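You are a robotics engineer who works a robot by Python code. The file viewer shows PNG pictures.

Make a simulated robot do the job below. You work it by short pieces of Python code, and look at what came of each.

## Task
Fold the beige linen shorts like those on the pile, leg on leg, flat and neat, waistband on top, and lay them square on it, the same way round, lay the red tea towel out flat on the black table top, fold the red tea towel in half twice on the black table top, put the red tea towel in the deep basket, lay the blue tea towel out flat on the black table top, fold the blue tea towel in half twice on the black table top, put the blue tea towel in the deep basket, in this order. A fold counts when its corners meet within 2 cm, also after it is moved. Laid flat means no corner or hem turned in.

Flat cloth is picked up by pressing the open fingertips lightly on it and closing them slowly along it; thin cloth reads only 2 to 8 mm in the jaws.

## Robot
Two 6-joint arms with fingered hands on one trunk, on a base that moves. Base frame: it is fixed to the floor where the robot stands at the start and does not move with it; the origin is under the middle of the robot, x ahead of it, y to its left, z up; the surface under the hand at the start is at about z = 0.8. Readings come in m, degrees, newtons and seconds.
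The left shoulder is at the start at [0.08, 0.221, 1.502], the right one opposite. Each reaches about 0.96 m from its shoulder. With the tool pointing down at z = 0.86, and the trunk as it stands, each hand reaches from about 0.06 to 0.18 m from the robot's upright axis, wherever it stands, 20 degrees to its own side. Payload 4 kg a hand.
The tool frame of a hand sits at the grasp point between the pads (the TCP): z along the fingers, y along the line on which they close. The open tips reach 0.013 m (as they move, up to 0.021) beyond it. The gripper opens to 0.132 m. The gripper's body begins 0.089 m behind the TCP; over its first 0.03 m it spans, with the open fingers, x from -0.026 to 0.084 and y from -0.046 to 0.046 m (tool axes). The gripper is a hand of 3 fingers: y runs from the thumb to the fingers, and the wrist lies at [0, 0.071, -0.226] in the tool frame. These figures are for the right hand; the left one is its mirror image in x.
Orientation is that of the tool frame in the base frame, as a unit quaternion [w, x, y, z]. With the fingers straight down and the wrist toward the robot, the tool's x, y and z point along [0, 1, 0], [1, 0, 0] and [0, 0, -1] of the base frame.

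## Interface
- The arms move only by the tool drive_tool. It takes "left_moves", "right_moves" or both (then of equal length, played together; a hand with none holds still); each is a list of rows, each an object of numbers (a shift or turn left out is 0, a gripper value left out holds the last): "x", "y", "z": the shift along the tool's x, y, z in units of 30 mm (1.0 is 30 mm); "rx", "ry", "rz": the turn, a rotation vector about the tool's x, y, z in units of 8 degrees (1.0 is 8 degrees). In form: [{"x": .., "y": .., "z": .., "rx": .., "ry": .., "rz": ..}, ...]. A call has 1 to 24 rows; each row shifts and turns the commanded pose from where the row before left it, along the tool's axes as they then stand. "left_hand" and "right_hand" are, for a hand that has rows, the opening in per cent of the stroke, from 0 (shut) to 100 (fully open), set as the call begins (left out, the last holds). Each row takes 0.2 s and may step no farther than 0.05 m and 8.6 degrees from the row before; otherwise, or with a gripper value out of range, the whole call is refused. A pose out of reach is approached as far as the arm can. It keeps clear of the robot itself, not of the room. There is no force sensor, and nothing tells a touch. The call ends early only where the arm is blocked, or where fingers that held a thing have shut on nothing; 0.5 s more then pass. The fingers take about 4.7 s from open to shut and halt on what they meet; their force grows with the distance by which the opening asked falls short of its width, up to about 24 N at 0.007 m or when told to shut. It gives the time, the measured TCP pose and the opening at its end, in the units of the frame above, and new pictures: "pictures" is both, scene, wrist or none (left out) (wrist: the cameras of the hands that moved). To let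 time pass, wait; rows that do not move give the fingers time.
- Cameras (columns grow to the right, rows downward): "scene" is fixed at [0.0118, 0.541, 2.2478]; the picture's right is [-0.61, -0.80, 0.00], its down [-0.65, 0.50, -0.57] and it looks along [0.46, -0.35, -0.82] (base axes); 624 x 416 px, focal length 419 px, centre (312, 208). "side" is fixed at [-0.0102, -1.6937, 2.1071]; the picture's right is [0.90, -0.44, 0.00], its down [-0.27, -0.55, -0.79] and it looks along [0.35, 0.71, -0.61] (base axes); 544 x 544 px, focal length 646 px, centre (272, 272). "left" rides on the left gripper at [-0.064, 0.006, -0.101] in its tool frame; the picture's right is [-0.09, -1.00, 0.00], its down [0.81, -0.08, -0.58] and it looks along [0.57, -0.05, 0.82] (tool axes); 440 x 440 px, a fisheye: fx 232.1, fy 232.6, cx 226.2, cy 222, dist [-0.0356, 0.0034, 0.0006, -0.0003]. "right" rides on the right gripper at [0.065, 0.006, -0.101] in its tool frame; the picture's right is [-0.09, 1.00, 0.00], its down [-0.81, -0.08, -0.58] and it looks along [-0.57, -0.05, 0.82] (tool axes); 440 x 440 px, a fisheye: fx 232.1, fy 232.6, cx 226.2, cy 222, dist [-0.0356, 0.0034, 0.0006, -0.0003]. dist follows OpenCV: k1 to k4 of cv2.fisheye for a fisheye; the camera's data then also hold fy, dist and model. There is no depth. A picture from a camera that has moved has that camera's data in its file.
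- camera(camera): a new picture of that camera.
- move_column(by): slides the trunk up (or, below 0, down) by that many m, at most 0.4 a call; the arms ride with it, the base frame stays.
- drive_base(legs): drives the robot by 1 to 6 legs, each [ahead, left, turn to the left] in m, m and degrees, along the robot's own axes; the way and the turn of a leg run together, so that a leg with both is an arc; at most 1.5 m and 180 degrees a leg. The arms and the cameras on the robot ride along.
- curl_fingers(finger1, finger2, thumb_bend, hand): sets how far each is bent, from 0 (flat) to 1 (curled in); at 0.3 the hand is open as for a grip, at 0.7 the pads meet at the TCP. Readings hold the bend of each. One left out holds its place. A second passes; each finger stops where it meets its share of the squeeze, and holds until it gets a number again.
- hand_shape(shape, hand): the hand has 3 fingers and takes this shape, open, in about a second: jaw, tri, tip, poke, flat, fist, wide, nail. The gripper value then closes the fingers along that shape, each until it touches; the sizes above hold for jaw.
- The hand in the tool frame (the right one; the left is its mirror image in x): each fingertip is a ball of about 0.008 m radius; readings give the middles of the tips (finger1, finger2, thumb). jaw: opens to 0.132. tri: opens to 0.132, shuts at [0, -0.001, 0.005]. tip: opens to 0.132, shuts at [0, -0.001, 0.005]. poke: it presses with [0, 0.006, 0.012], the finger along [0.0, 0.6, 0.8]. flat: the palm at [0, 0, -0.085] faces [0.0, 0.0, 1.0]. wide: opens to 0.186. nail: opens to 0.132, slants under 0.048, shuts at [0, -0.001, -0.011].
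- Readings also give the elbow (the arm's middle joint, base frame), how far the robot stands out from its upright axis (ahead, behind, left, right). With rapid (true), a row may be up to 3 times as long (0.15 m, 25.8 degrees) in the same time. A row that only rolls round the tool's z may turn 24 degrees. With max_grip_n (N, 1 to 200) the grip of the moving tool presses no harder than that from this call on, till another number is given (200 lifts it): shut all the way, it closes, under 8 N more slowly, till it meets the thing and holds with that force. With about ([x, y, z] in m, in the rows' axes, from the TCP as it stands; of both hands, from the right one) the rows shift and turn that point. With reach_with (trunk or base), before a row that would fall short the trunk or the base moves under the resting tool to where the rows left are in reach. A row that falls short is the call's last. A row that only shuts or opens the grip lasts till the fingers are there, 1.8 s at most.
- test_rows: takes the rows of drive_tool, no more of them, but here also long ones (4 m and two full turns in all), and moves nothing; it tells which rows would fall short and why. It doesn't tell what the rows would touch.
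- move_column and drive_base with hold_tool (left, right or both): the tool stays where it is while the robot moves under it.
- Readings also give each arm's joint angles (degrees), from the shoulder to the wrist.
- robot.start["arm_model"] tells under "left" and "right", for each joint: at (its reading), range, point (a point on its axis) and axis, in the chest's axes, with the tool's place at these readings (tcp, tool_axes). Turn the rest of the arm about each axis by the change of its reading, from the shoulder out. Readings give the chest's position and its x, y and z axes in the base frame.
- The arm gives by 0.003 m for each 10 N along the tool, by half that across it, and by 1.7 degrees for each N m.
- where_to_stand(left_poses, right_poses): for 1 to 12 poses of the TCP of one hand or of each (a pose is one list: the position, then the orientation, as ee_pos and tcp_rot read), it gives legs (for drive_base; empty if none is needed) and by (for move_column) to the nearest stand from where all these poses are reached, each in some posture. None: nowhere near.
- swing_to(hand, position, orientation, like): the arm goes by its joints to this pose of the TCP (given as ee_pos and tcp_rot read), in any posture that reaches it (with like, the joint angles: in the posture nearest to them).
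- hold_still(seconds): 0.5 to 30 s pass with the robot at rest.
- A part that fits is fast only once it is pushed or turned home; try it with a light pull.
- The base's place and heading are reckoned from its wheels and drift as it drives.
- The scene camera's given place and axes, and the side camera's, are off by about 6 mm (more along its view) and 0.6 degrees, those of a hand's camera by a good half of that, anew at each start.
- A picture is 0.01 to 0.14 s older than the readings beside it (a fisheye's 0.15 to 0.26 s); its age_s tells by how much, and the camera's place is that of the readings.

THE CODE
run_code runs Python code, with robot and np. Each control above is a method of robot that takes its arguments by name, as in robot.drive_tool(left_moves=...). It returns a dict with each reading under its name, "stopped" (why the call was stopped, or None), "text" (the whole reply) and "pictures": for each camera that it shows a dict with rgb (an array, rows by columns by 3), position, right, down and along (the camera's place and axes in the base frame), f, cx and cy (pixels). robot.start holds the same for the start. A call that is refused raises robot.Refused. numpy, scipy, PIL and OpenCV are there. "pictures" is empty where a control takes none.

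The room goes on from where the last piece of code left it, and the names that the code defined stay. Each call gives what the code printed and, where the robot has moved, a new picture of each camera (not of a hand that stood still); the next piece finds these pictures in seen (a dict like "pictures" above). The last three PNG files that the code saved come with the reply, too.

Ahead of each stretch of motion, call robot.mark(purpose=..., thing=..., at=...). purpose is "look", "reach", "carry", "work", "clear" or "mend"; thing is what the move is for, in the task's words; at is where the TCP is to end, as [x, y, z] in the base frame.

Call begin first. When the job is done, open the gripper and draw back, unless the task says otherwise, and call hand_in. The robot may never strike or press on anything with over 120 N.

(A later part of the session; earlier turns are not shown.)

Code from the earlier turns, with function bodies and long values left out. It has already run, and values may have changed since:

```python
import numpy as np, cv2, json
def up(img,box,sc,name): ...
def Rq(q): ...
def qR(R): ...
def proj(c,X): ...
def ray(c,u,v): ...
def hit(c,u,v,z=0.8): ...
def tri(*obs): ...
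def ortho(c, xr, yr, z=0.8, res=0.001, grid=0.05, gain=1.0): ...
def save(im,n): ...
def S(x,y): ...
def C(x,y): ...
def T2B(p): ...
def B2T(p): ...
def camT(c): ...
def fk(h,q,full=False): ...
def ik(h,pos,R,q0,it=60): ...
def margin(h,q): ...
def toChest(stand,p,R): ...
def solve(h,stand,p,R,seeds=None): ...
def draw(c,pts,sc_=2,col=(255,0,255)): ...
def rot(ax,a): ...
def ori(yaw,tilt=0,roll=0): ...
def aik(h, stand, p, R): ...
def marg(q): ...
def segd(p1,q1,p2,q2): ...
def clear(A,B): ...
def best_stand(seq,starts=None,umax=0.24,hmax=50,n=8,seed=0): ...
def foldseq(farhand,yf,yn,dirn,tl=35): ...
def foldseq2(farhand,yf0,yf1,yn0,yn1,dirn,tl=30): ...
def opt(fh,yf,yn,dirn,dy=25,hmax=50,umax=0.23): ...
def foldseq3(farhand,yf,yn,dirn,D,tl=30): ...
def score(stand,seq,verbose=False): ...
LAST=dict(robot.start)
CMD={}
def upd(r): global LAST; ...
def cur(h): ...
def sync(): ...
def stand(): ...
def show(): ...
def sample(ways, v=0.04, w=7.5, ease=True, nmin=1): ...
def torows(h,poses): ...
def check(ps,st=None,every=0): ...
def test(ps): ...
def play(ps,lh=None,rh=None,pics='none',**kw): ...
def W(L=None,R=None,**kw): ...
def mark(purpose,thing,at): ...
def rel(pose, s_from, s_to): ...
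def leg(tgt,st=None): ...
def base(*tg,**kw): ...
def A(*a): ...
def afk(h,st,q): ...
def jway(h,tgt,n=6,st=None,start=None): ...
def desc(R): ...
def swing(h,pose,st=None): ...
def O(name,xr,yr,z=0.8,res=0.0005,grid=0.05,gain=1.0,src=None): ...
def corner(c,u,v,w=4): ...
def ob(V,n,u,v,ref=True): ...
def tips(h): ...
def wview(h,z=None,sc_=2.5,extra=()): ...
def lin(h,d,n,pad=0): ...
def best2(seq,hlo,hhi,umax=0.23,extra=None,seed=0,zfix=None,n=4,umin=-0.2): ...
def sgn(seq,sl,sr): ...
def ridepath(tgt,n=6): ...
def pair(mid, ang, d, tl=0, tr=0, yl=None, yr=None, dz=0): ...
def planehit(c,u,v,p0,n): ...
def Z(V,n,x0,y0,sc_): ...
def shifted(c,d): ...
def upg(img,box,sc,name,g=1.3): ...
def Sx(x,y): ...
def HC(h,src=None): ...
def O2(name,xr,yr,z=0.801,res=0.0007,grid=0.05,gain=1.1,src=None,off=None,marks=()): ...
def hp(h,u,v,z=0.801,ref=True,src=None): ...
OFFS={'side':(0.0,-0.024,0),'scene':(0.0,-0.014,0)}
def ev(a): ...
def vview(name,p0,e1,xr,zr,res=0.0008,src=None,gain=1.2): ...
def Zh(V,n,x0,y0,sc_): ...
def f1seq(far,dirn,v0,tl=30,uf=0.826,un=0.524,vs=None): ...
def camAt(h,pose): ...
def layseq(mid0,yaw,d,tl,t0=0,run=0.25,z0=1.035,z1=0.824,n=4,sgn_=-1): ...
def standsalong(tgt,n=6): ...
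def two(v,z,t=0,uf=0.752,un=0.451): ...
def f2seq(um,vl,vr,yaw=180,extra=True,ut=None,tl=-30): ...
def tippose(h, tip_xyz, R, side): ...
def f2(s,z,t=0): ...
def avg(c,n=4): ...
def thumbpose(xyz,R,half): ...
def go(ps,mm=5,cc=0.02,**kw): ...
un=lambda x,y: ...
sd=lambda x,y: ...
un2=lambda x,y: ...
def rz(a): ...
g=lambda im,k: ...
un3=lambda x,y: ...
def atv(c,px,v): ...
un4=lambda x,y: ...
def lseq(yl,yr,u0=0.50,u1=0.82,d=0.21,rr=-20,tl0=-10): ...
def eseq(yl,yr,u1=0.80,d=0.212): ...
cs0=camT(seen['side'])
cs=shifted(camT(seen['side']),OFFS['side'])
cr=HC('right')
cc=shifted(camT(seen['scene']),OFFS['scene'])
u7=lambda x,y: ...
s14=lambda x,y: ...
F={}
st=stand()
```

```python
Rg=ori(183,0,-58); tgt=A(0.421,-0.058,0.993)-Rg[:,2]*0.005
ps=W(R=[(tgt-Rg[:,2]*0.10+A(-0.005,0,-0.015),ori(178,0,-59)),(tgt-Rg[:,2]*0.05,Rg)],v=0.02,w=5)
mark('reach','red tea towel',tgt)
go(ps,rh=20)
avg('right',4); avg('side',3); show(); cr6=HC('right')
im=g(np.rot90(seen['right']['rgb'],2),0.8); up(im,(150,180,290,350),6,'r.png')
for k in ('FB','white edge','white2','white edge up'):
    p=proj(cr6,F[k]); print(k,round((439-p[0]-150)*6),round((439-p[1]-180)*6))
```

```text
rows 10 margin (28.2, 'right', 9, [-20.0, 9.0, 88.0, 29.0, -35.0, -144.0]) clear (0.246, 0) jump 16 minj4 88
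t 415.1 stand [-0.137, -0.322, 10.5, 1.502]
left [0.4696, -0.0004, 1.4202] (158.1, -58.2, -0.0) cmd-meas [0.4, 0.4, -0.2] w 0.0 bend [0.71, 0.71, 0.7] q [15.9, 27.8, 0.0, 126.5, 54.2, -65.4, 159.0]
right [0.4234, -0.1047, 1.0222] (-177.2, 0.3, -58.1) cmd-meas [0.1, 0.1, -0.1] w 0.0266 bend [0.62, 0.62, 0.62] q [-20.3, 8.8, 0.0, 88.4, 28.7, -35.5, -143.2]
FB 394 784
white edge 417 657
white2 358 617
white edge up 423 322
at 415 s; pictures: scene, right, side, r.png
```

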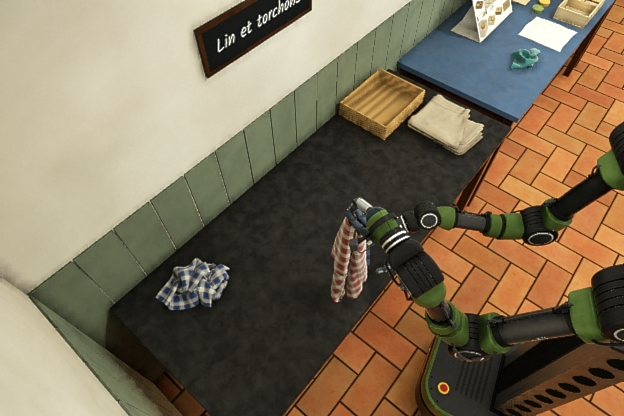

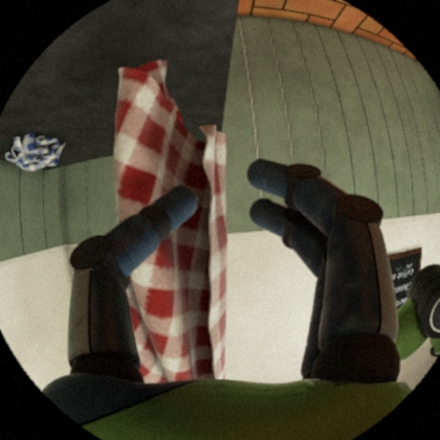

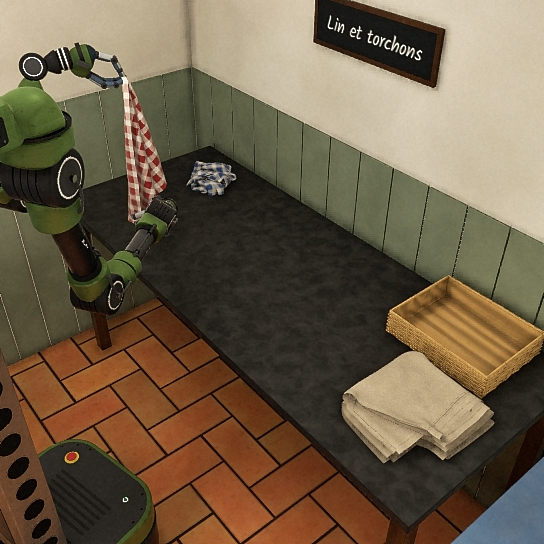

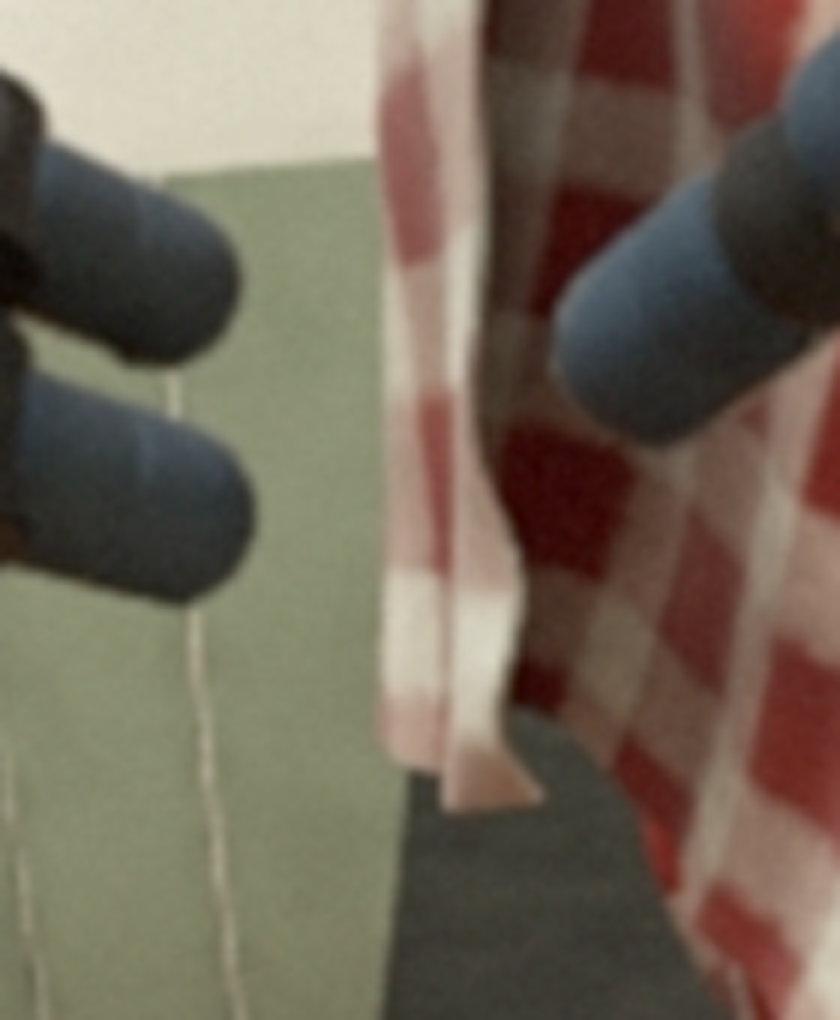

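```python
tgt=A(0.4255,-0.060,0.989)-Rg[:,2]*0.005
ps=W(R=[(tgt-Rg[:,2]*0.03,Rg),(tgt,Rg)],v=0.014,w=5)
go(ps)
avg('right',2); up(g(np.rot90(seen['right']['rgb'],2),0.8),(150,180,290,350),5,'r0.png')
go({'right':lin('right',(0,0,0),6)},rh=0,max_grip_n=12)
avg('right',3); show(); print(LAST['right_fingertips'])
up(g(np.rot90(seen['right']['rgb'],2),0.8),(150,150,290,320),5,'r.png')
```

```text
rows 6 margin (27.7, 'right', 1, [-21.0, 10.0, 84.0, 30.0, -33.0, -144.0]) clear (0.249, 5) jump 2 minj4 78
rows 6 margin (29.3, 'right', 0, [-24.0, 13.0, 78.0, 28.0, -28.0, -143.0]) clear (0.249, 5) jump 0 minj4 78
t 420.0 stand [-0.137, -0.322, 10.5, 1.502]
left [0.4696, -0.0, 1.4199] (158.2, -58.2, -0.1) cmd-meas [0.4, 0.0, 0.1] w 0.0 bend [0.71, 0.71, 0.7] q [15.9, 27.8, 0.0, 126.5, 54.2, -65.4, 159.0]
right [0.426, -0.0641, 0.9912] (-177.2, 0.3, -58.1) cmd-meas [-0.3, -0.2, 0.4] w 0.0 bend [0.71, 0.7, 0.7] q [-24.4, 12.9, 0.0, 77.9, 27.3, -28.0, -141.9]
[[0.012, 0.0055, 0.0056], [-0.0121, 0.0064, 0.0064], [-0.0006, -0.0054, 0.0048]]
at 420 s; pictures: scene, right, side, r0.png, r.png
```

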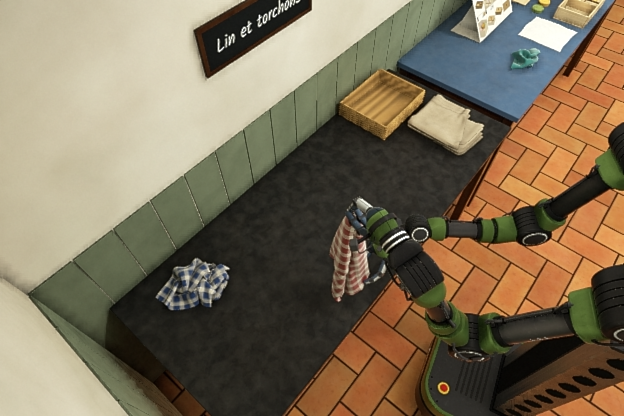

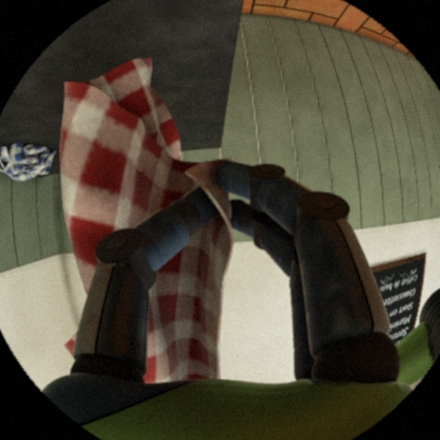

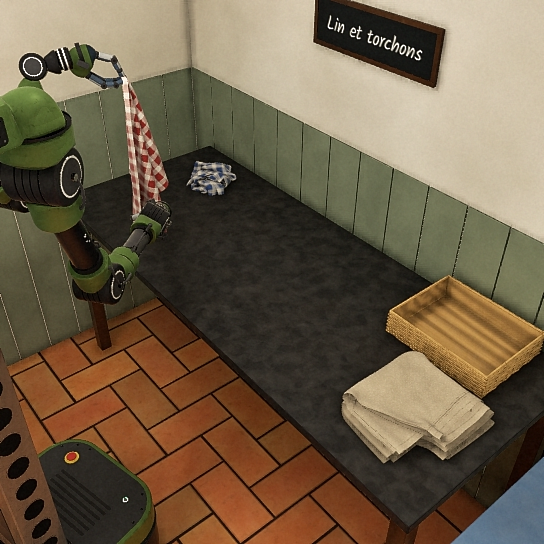

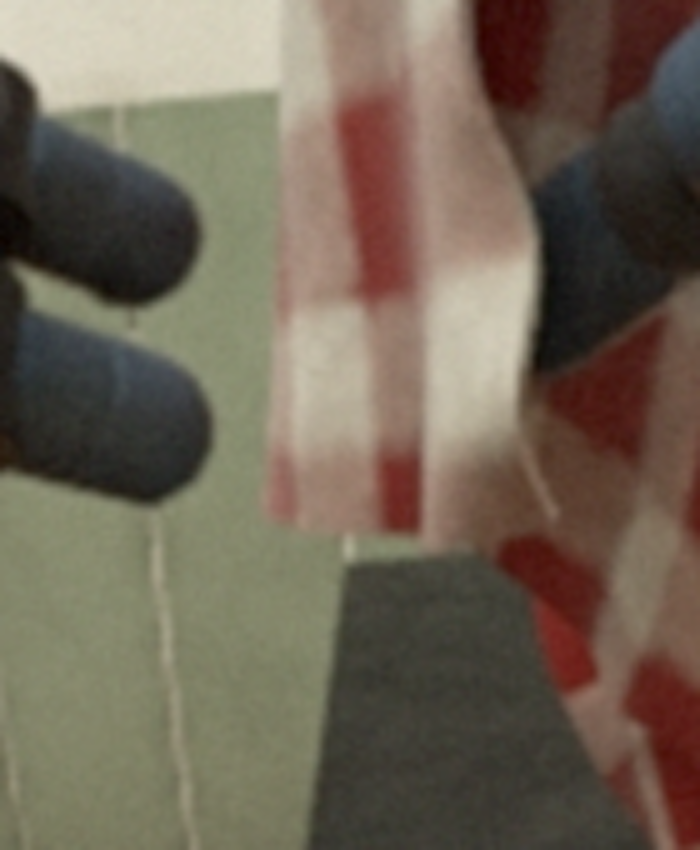

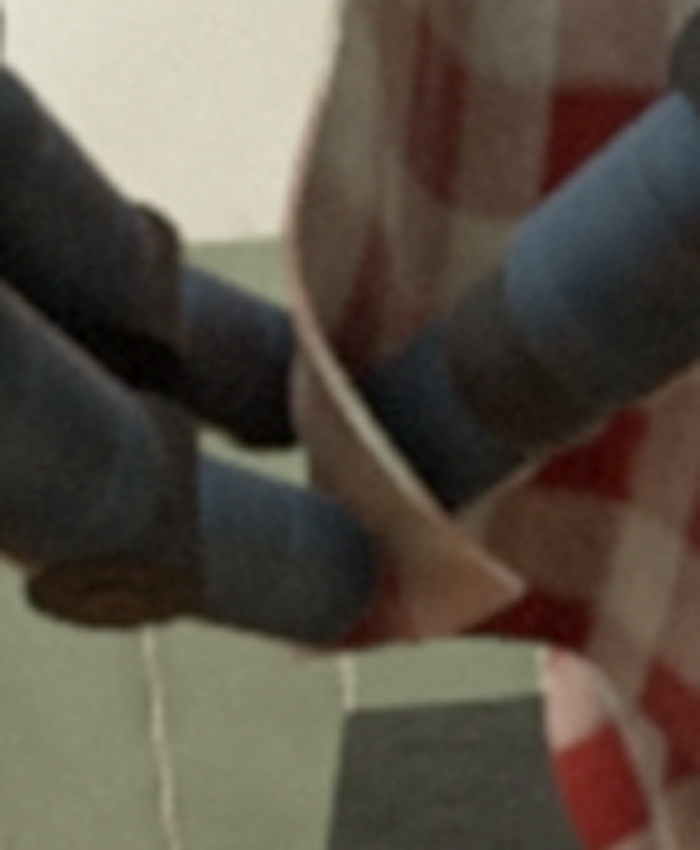

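```python
Lw=[(A(0.42,0.0,1.31),ori(155,-45)),(A(0.35,-0.04,1.15),ori(152,-22)),(A(0.345,-0.055,0.98),ori(152,0))]
Rw=[(A(0.37,-0.29,1.06),ori(170,0,-42)),(A(0.33,-0.45,1.08),ori(160,0,-22)),(A(0.318,-0.485,0.98),ori(155,0,-5))]
ps=W(L=Lw,R=Rw,v=0.025,w=5)
check(ps,every=3)
print([round(float(np.linalg.norm(a[0]-b[0])),3) for a,b in zip(ps['left'],ps['right'])])
```

```text
0 {'left': [16.0, 27.0, 126.0, 55.0, -66.0, 158.0], 'right': [-24.0, 11.0, 81.0, 26.0, -30.0, -141.0]} 0.253
3 {'left': [17.0, 25.0, 127.0, 55.0, -69.0, 157.0], 'right': [-20.0, 3.0, 97.0, 18.0, -40.0, -135.0]} 0.278
6 {'left': [17.0, 22.0, 128.0, 55.0, -72.0, 155.0], 'right': [-15.0, -4.0, 111.0, 13.0, -50.0, -135.0]} 0.302
9 {'left': [18.0, 18.0, 129.0, 56.0, -75.0, 153.0], 'right': [-9.0, -9.0, 122.0, 10.0, -58.0, -136.0]} 0.302
12 {'left': [17.0, 13.0, 130.0, 53.0, -80.0, 151.0], 'right': [-2.0, -13.0, 130.0, 8.0, -67.0, -141.0]} 0.302
15 {'left': [14.0, 6.0, 132.0, 47.0, -83.0, 148.0], 'right': [5.0, -14.0, 136.0, 6.0, -75.0, -146.0]} 0.302
18 {'left': [9.0, 2.0, 128.0, 40.0, -83.0, 145.0], 'right': [6.0, -14.0, 138.0, -2.0, -80.0, -148.0]} 0.302
21 {'left': [4.0, 0.0, 119.0, 31.0, -81.0, 144.0], 'right': [4.0, -16.0, 135.0, -10.0, -79.0, -148.0]} 0.302
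24 {'left': [0.0, 1.0, 109.0, 25.0, -77.0, 143.0], 'right': [0.0, -17.0, 126.0, -18.0, -74.0, -143.0]} 0.302
25 {'left': [-0.0, 1.0, 108.0, 24.0, -77.0, 143.0], 'right': [-1.0, -17.0, 125.0, -20.0, -73.0, -142.0]} 0.302
rows 26 margin (8.8, 'right', 18, [6.0, -14.0, 138.0, -2.0, -80.0, -148.0]) clear (0.253, 0) jump 6 minj4 81
[0.43, 0.419, 0.409, 0.401, 0.393, 0.388, 0.384, 0.382, 0.382, 0.385, 0.389, 0.393, 0.397, 0.402, 0.406, 0.41, 0.414, 0.416, 0.418, 0.421, 0.424, 0.427, 0.429, 0.431, 0.431, 0.431]
at 420 s; pictures: none, as the robot has not moved
```

```python
Lw=[(A(0.40,0.01,1.33),ori(155,-47)),(A(0.335,-0.04,1.18),ori(152,-22)),(A(0.335,-0.055,0.98),ori(152,0))]
Rw=[(A(0.355,-0.29,1.11),ori(170,0,-45)),(A(0.315,-0.45,1.13),ori(162,0,-33)),(A(0.308,-0.485,0.98),ori(155,0,-5))]
ps=W(L=Lw,R=Rw,v=0.025,w=5)
print([round(float(np.linalg.norm(a[0]-b[0])),3) for a,b in zip(ps['left'],ps['right'])])
mark('work','red tea towel',A(0.308,-0.485,0.98))
go(ps)
for c in ['scene','side','left','right']: avg(c,2)
show(); print(LAST['right_fingertips'],LAST['left_fingertips'])
up(seen['side']['rgb'],(60,170,300,410),4,'sd.png')
```

```text
[0.429, 0.415, 0.403, 0.393, 0.383, 0.376, 0.37, 0.367, 0.366, 0.368, 0.373, 0.38, 0.387, 0.393, 0.398, 0.403, 0.408, 0.411, 0.414, 0.416, 0.42, 0.423, 0.426, 0.428, 0.43, 0.43, 0.431, 0.431]
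rows 28 margin (1.9, 'right', 19, [14.0, -15.0, 145.0, 11.0, -84.0, -150.0]) clear (0.252, 0) jump 7 minj4 81
Traceback (most recent call last):
  File "code227", line 6, in <module>
    go(ps)
    ~~^^^^
  File "code188", line 4, in go
    if m[0]<mm or m[1]<cc: raise RuntimeError('path not OK %s'%(m,))
                           ^^^^^^^^^^^^^^^^^^^^^^^^^^^^^^^^^^^^^^^^^
RuntimeError: path not OK (1.9, 0.252, np.float64(6.501952620214411))
at 420 s; pictures: none, as the robot has not moved
```

```python
Rw=[(A(0.365,-0.29,1.10),ori(170,0,-43)),(A(0.33,-0.45,1.10),ori(160,0,-24)),(A(0.312,-0.485,0.98),ori(155,0,-5))]
ps=W(L=Lw,R=Rw,v=0.025,w=5)
go(ps)
for c in ['scene','side','left','right']: avg(c,2)
show(); print(LAST['right_fingertips'],LAST['left_fingertips'])
up(seen['side']['rgb'],(60,170,300,410),4,'sd.png')
```

```text
rows 28 margin (6.5, 'right', 19, [7.0, -13.0, 140.0, -0.0, -83.0, -148.0]) clear (0.252, 0) jump 6 minj4 81
t 427.7 stand [-0.137, -0.322, 10.5, 1.502]
left [0.3348, -0.0536, 0.9789] (152.1, -0.1, -0.1) cmd-meas [0.2, -1.4, 1.1] w 0.0 bend [0.71, 0.71, 0.7] q [0.3, 0.0, 0.0, 109.3, 24.2, -77.1, 142.8]
right [0.3125, -0.485, 0.9803] (155.1, 0.0, -4.9) cmd-meas [-0.5, -0.0, -0.3] w 0.0 bend [0.71, 0.7, 0.7] q [-1.0, -17.3, 0.0, 125.8, -20.0, -73.4, -142.2]
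[[0.0125, 0.0042, 0.0053], [-0.0121, 0.0064, 0.0064], [-0.0006, -0.0054, 0.0048]] [[-0.0116, 0.0028, 0.0062], [0.0118, 0.005, 0.0056], [-0.0003, -0.0053, 0.0031]]
at 428 s; pictures: scene, right, left, side, sd.png
```

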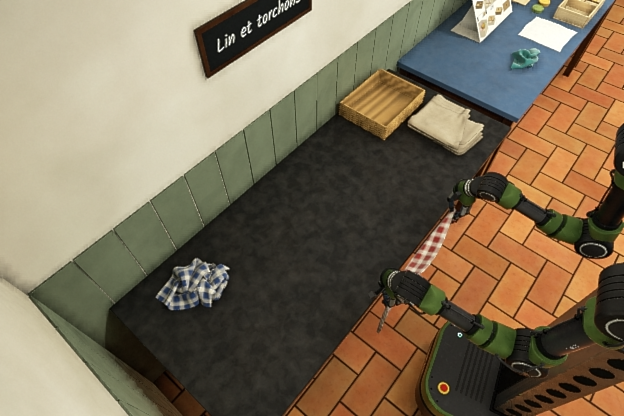

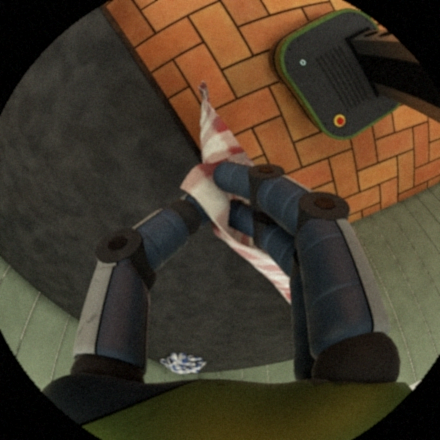

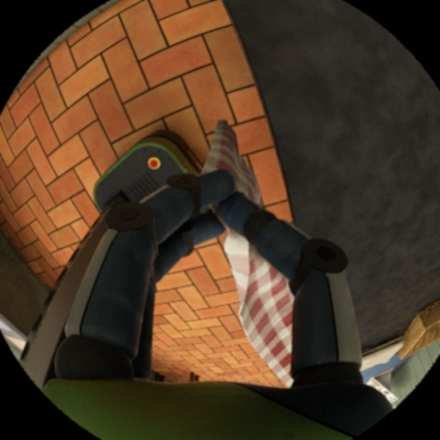

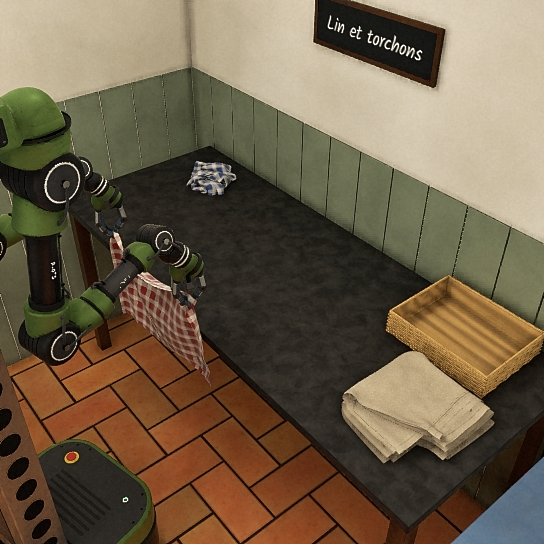

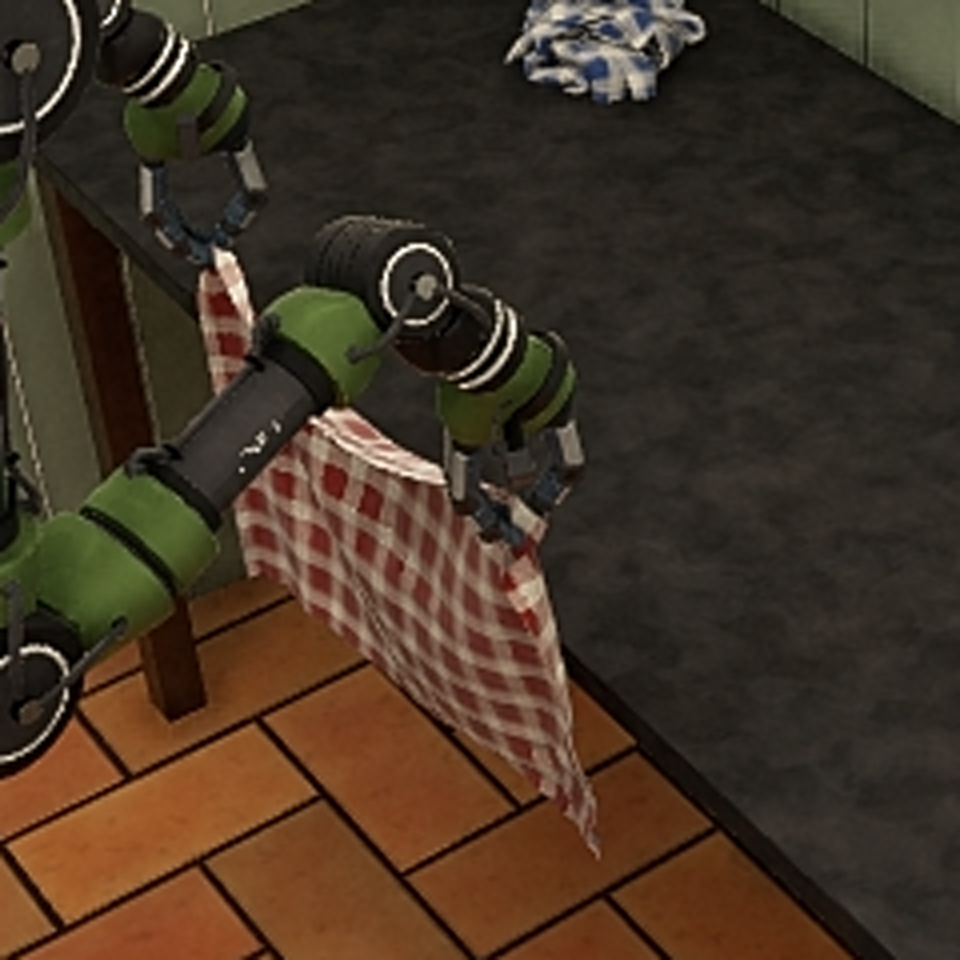

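```python
mark('work','red tea towel',A(0.67,-0.51,0.98))
r=base((0.215,-0.348,10.5)); print(r.get('stopped')); show()
for c in ['scene','side','left','right']: avg(c,2)
print(LAST['right_fingertips'],LAST['left_fingertips'])
up(seen['scene']['rgb'],(270,130,450,290),5,'s.png')
```

```text
legs [[0.3409, -0.0898, -0.0]] -> [0.223, -0.352, 10.0, 1.502]
None
t 431.0 stand [0.223, -0.352, 10.0, 1.502]
left [0.6898, -0.0838, 0.98] (151.9, -0.1, -0.2) cmd-meas [0.0, 0.0, 0.0] w 0.0 bend [0.71, 0.71, 0.7] q [0.3, -0.1, 0.0, 109.5, 24.2, -77.1, 142.8]
right [0.6663, -0.5151, 0.9808] (154.9, -0.1, -4.9) cmd-meas [0.0, 0.0, 0.0] w 0.0 bend [0.71, 0.7, 0.7] q [-1.0, -17.4, 0.0, 125.9, -20.0, -73.2, -142.2]
[[0.0125, 0.0042, 0.0053], [-0.0121, 0.0064, 0.0064], [-0.0006, -0.0054, 0.0048]] [[-0.0116, 0.0028, 0.0062], [0.0118, 0.005, 0.0056], [-0.0003, -0.0053, 0.0031]]
at 432 s; pictures: scene, right, left, side, s.png
```

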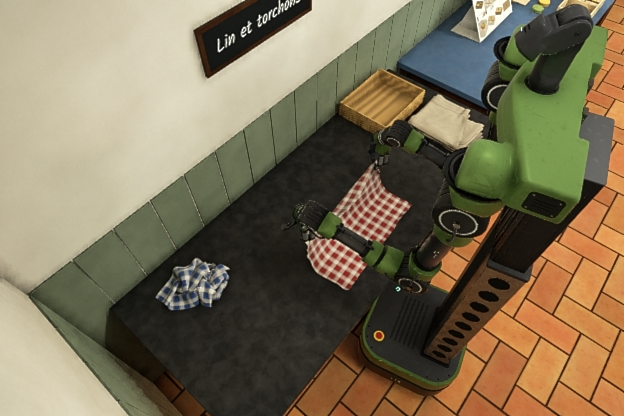

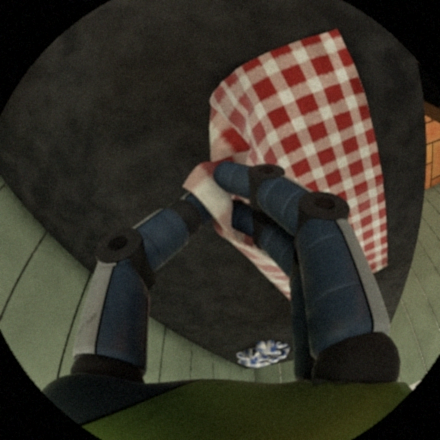

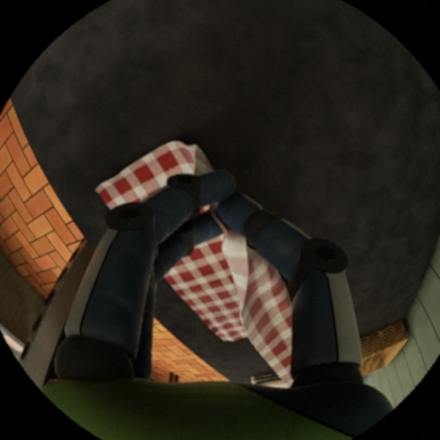

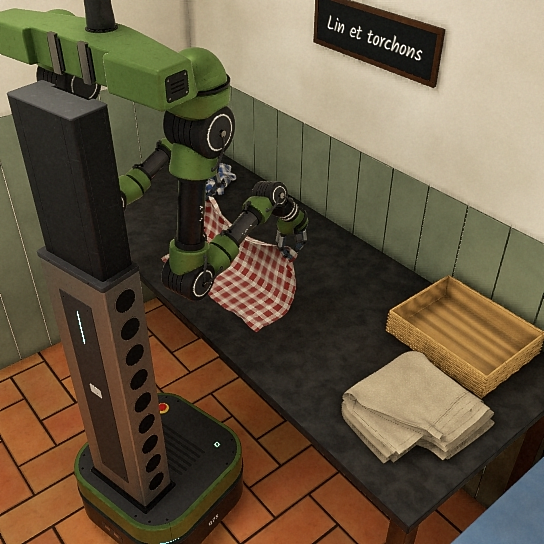

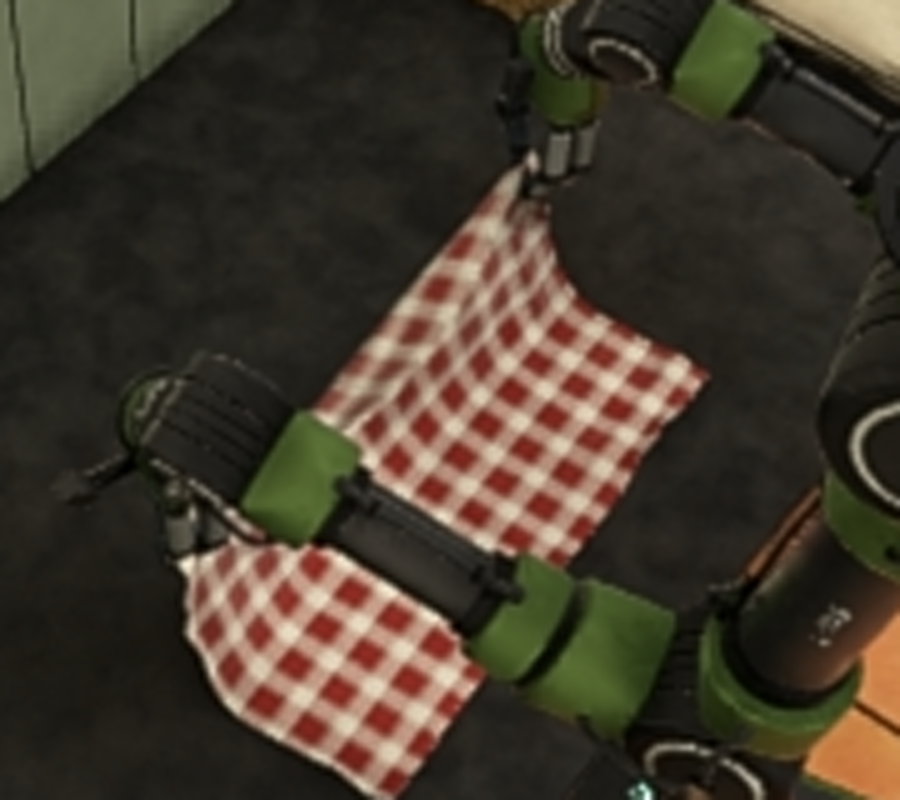

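```python
cr=HC('right'); cl=HC('left')
NB=hit(cr,337,29,0.802); NT=hit(cl,96,189,0.802); print(NB.round(3),NT.round(3),hit(cr,386,267,0.802).round(3),np.linalg.norm(NB-NT))
ev_=(NT-NB)/np.linalg.norm(NT-NB); eu_=A(ev_[1],-ev_[0],0); print(eu_)
PL=NT+eu_*0.325-ev_*0.022; PR=NB+eu_*0.325+ev_*0.024; print(PL.round(3),PR.round(3),np.linalg.norm(PL-PR))
pl,pr=CMD['left'][0],CMD['right'][0]
def zz(p,z): return A(p[0],p[1],z)
Lw=[(zz(pl+(PL-pl)*0.5,0.925),ori(155,5)),(zz(pl+(PL-pl)*0.87,0.865),ori(158,12)),(zz(PL,0.828),ori(160,15))]
Rw=[(zz(pr+(PR-pr)*0.5,0.925),ori(160,8,-2)),(zz(pr+(PR-pr)*0.87,0.865),ori(165,18)),(zz(PR,0.826),ori(168,25))]
ps=W(L=Lw,R=Rw,v=0.015,w=4); check(ps,every=3)
```

```text
[ 0.488 -0.56   0.802] [ 0.486 -0.074  0.802] [ 0.484 -0.041  0.802] 0.48586088751726947
[0.99998575 0.00533762 0.        ]
[ 0.811 -0.094  0.802] [ 0.813 -0.534  0.802] 0.4398608875172695
0 {'left': [0.0, -1.0, 109.0, 24.0, -77.0, 143.0], 'right': [-1.0, -17.0, 125.0, -20.0, -73.0, -143.0]} 0.302
3 {'left': [-1.0, 4.0, 100.0, 21.0, -74.0, 145.0], 'right': [2.0, -11.0, 116.0, -16.0, -73.0, -148.0]} 0.302
6 {'left': [-3.0, 9.0, 91.0, 19.0, -70.0, 146.0], 'right': [4.0, -4.0, 105.0, -13.0, -72.0, -152.0]} 0.301
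9 {'left': [-5.0, 14.0, 79.0, 16.0, -66.0, 148.0], 'right': [6.0, 3.0, 93.0, -10.0, -71.0, -157.0]} 0.301
12 {'left': [-6.0, 21.0, 64.0, 14.0, -60.0, 150.0], 'right': [7.0, 11.0, 78.0, -7.0, -68.0, -161.0]} 0.301
15 {'left': [-7.0, 28.0, 47.0, 12.0, -53.0, 151.0], 'right': [8.0, 20.0, 59.0, -4.0, -64.0, -164.0]} 0.301
16 {'left': [-7.0, 29.0, 45.0, 12.0, -51.0, 151.0], 'right': [8.0, 21.0, 56.0, -4.0, -63.0, -165.0]} 0.301
rows 17 margin (6.9, 'right', 16, [8.0, 21.0, 56.0, -4.0, -63.0, -165.0]) clear (0.301, 16) jump 7 minj4 45
at 432 s; pictures: none, as the robot has not moved
```

```python
PL=A(0.795,-0.093,0); PR=A(0.808,-0.535,0)
Lw=[(zz(pl+(PL-pl)*0.5,0.925),ori(155,5)),(zz(pl+(PL-pl)*0.87,0.865),ori(158,12)),(zz(PL,0.828),ori(160,15))]
Rw=[(zz(pr+(PR-pr)*0.5,0.925),ori(158,8,-2)),(zz(pr+(PR-pr)*0.87,0.865),ori(162,18)),(zz(PR,0.826),ori(165,25))]
ps=W(L=Lw,R=Rw,v=0.015,w=4)
mark('work','red tea towel',zz(PR,0.826))
go(ps)
for c in ['scene','side','left','right']: avg(c,3)
show()
up(seen['scene']['rgb'],(270,130,450,290),5,'s.png')
up(g(seen['left']['rgb'],0.8),(0,0,440,440),2,'l.png')
up(g(seen['right']['rgb'],0.8),(0,0,440,440),2,'r.png')
```

```text
rows 16 margin (9.8, 'right', 15, [9.0, 20.0, 58.0, -5.0, -64.0, -162.0]) clear (0.301, 6) jump 7 minj4 51
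t 435.8 stand [0.224, -0.352, 10.0, 1.502]
left [0.7975, -0.0929, 0.8266] (159.7, 14.8, 0.2) cmd-meas [-2.5, -0.1, 1.4] w 0.0 bend [0.71, 0.71, 0.7] q [-6.9, 26.6, 0.0, 49.4, 12.4, -53.2, 151.1]
right [0.8105, -0.5352, 0.8247] (165.0, 25.0, 0.0) cmd-meas [-2.5, 0.2, 1.3] w 0.0 bend [0.71, 0.7, 0.7] q [9.1, 21.2, 0.0, 57.3, -4.6, -63.9, -162.4]
at 436 s; pictures: scene, right, left, side, s.png, l.png, r.png
```

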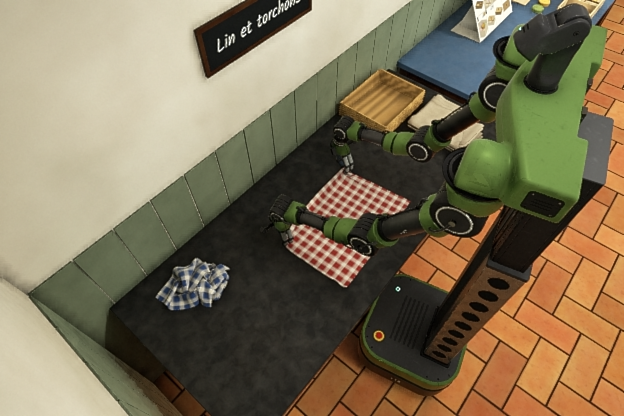

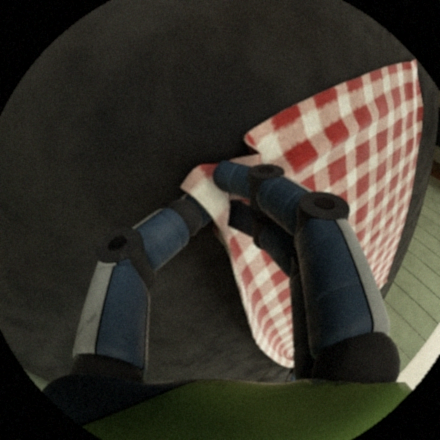

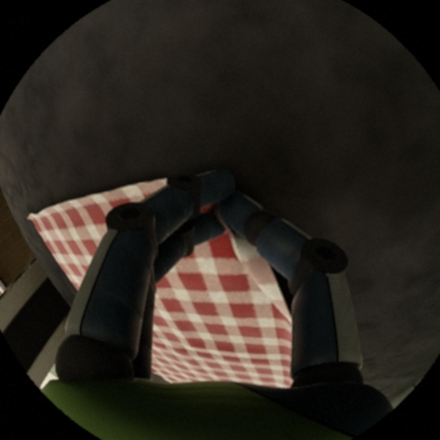

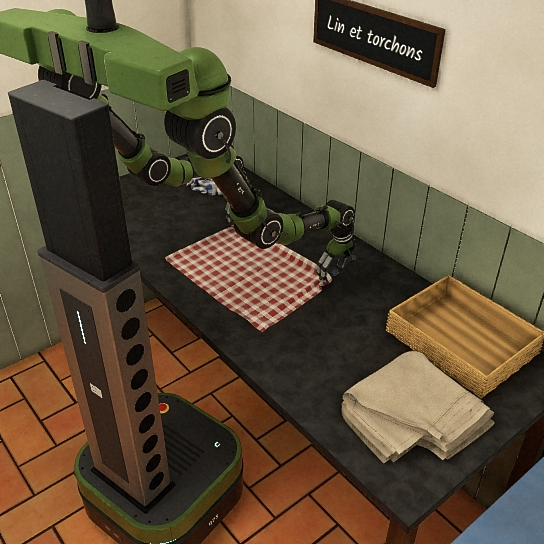

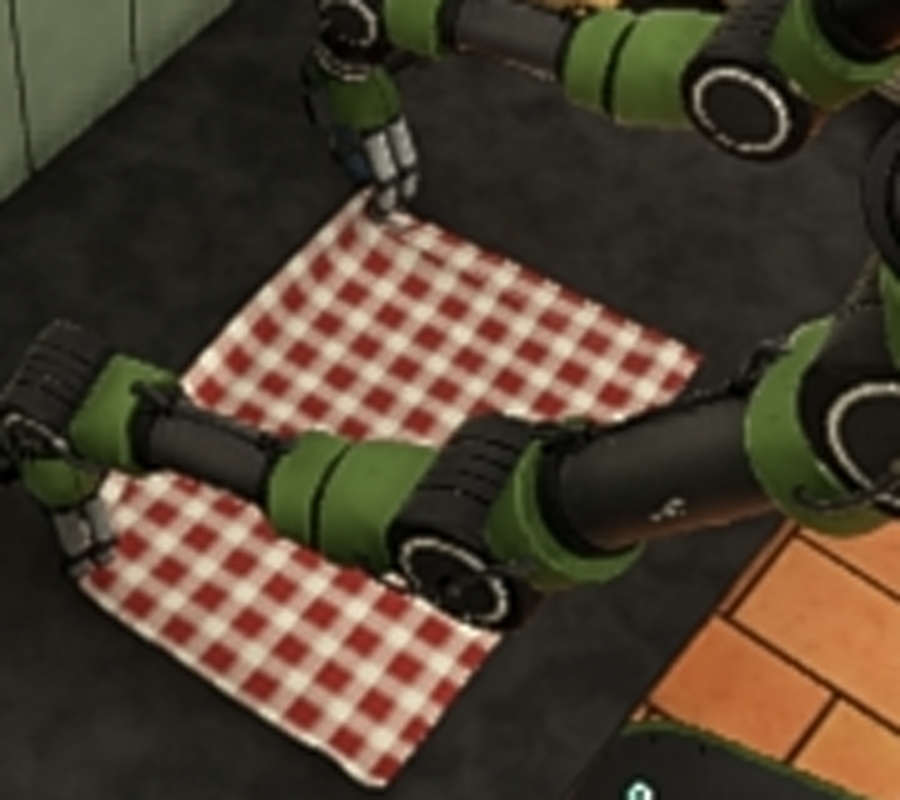

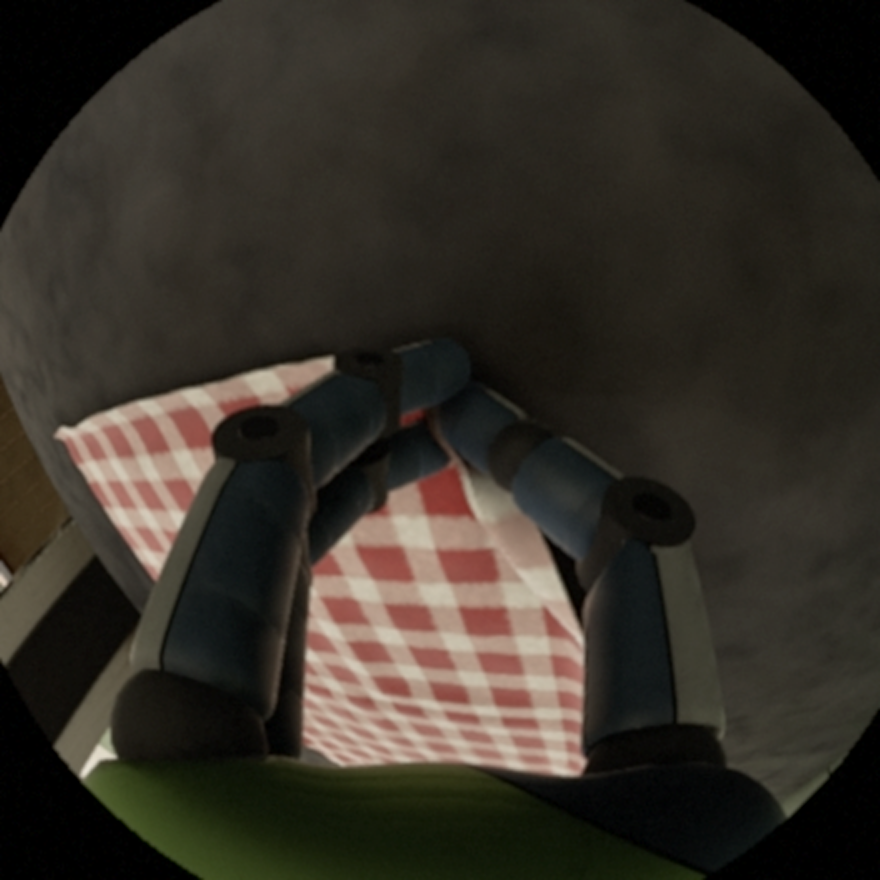

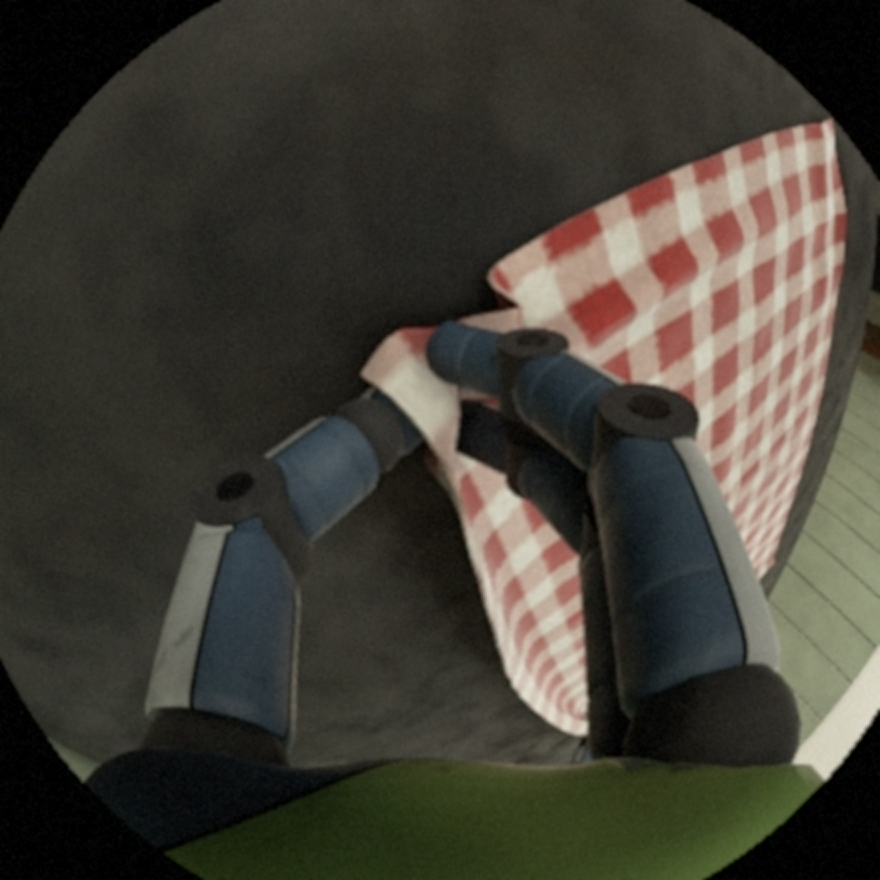

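```python
ps=W(L=[(A(0.803,-0.091,0.828),ori(160,18))],R=[(A(0.834,-0.539,0.828),ori(165,32))],v=0.008,w=3)
go(ps)
for c in ['scene','side','left','right']: avg(c,3)
show()
up(g(seen['left']['rgb'],0.8),(0,140,340,400),3,'l.png')
up(g(seen['right']['rgb'],0.8),(140,40,440,400),3,'r.png')
```

```text
rows 5 margin (8.0, 'right', 4, [10.0, 34.0, 35.0, -2.0, -61.0, -164.0]) clear (0.301, 4) jump 6 minj4 35
t 438.3 stand [0.224, -0.352, 10.0, 1.502]
left [0.8055, -0.0909, 0.827] (160.0, 18.1, 0.0) cmd-meas [-2.5, -0.1, 1.0] w 0.0 bend [0.71, 0.71, 0.7] q [-7.4, 31.6, 0.0, 41.2, 10.5, -52.7, 152.3]
right [0.836, -0.5391, 0.8266] (165.1, 32.1, 0.1) cmd-meas [-2.0, 0.1, 1.4] w 0.0 bend [0.71, 0.7, 0.7] q [10.3, 35.1, 0.0, 33.6, -2.3, -60.8, -164.2]
at 438 s; pictures: scene, right, left, side, l.png, r.png
```

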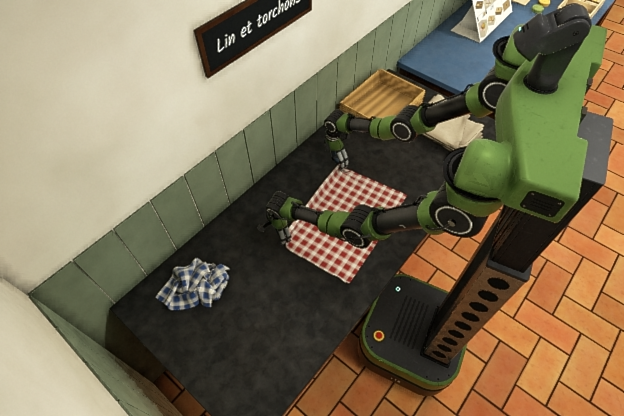

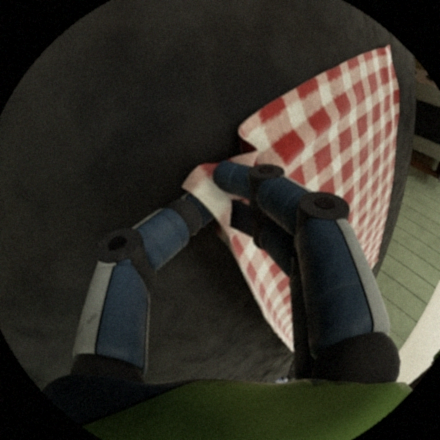

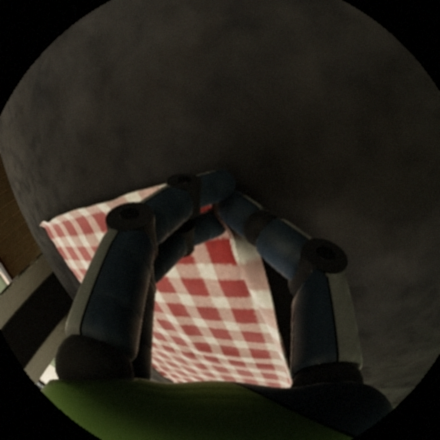

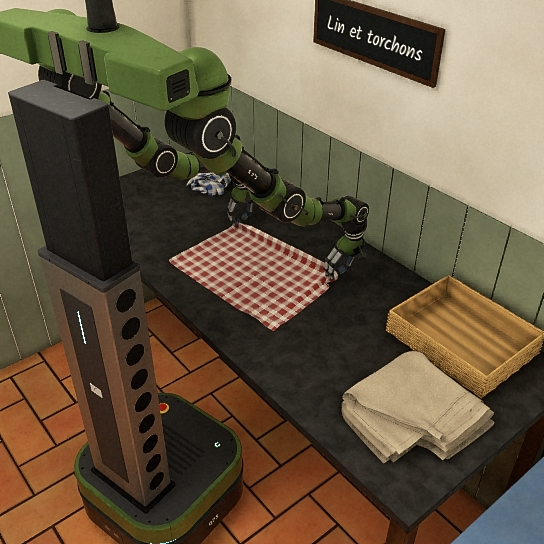

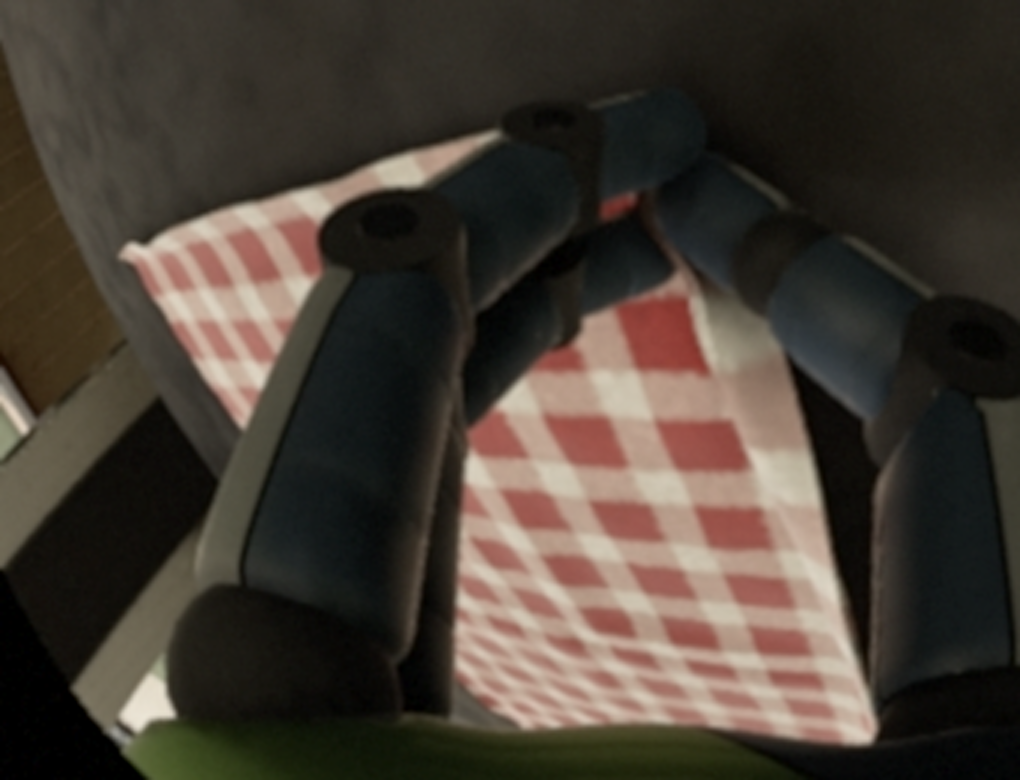

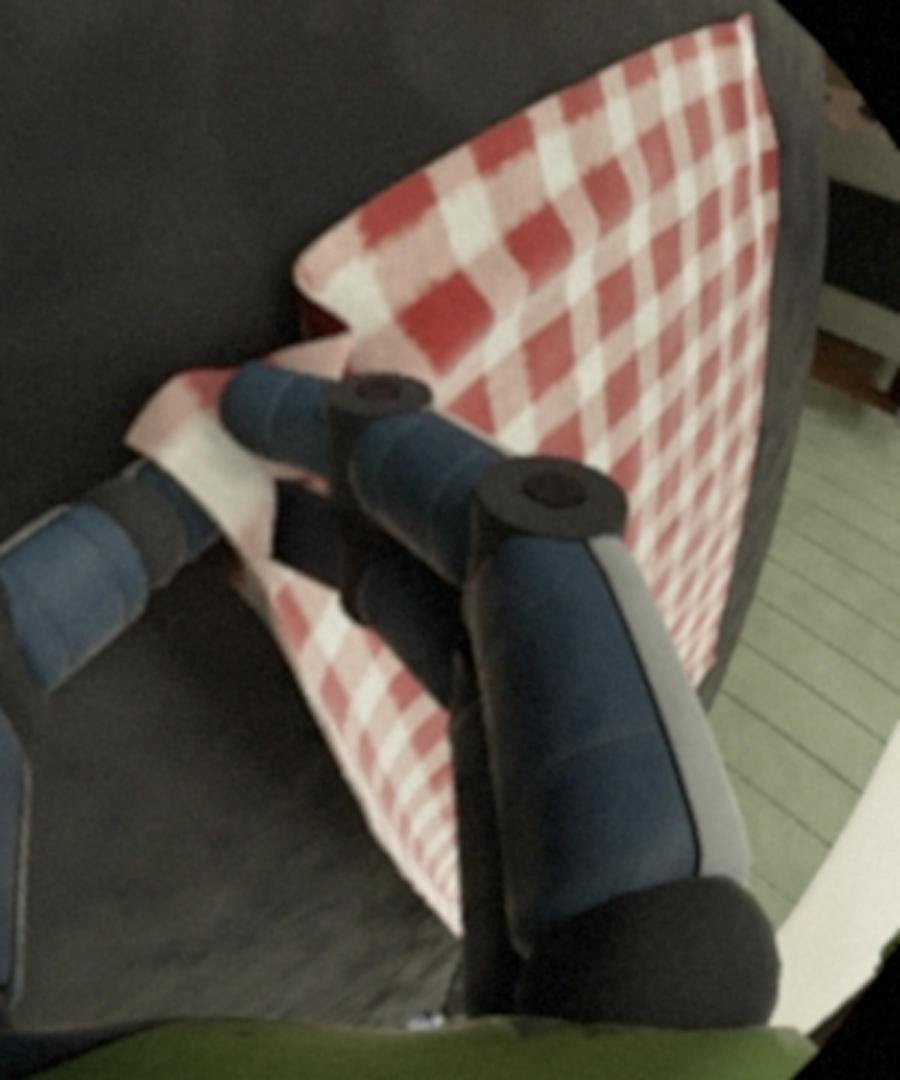

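```python
mark('clear','red tea towel',A(0.80,-0.10,0.88))
ps=W(L=[(A(0.802,-0.094,0.822),ori(160,10)),(A(0.797,-0.096,0.820),ori(160,3))],v=0.006,w=4); go(ps)
go({'left':lin('left',(0,0,0.002),5)},lh=16)
ps=W(L=[(A(0.797,-0.096,0.85),ori(160,0)),(A(0.775,-0.13,0.90),ori(160,0))],v=0.02); go(ps)
for c in ['scene','side','left','right']: avg(c,3)
show()
up(g(seen['left']['rgb'],0.8),(0,40,400,400),2.5,'l.png')
up(seen['side']['rgb'],(160,200,360,340),5,'sd.png')
```

```text
rows 6 margin (20.3, 'left', 0, [-7.0, 29.0, 45.0, 11.0, -53.0, 152.0]) clear (0.301, 0) jump 4 minj4 45
rows 5 margin (27.4, 'left', 4, [-5.0, 17.0, 61.0, 21.0, -46.0, 145.0]) clear (0.302, 4) jump 0 minj4 60
rows 7 margin (18.1, 'left', 6, [-8.0, 9.0, 85.0, 16.0, -57.0, 154.0]) clear (0.302, 6) jump 5 minj4 64
t 443.6 stand [0.224, -0.352, 10.0, 1.502]
left [0.7773, -0.1297, 0.8991] (160.0, 0.2, 0.0) cmd-meas [-2.3, -0.3, 0.9] w 0.0222 bend [0.63, 0.64, 0.63] q [-8.6, 10.2, 0.0, 83.9, 16.4, -57.1, 154.0]
right [0.8357, -0.539, 0.8267] (165.1, 32.1, 0.1) cmd-meas [-1.7, -0.0, 1.3] w 0.0 bend [0.71, 0.7, 0.7] q [10.3, 35.2, 0.0, 33.3, -2.3, -60.7, -164.2]
at 444 s; pictures: scene, left, side, l.png, sd.png
```

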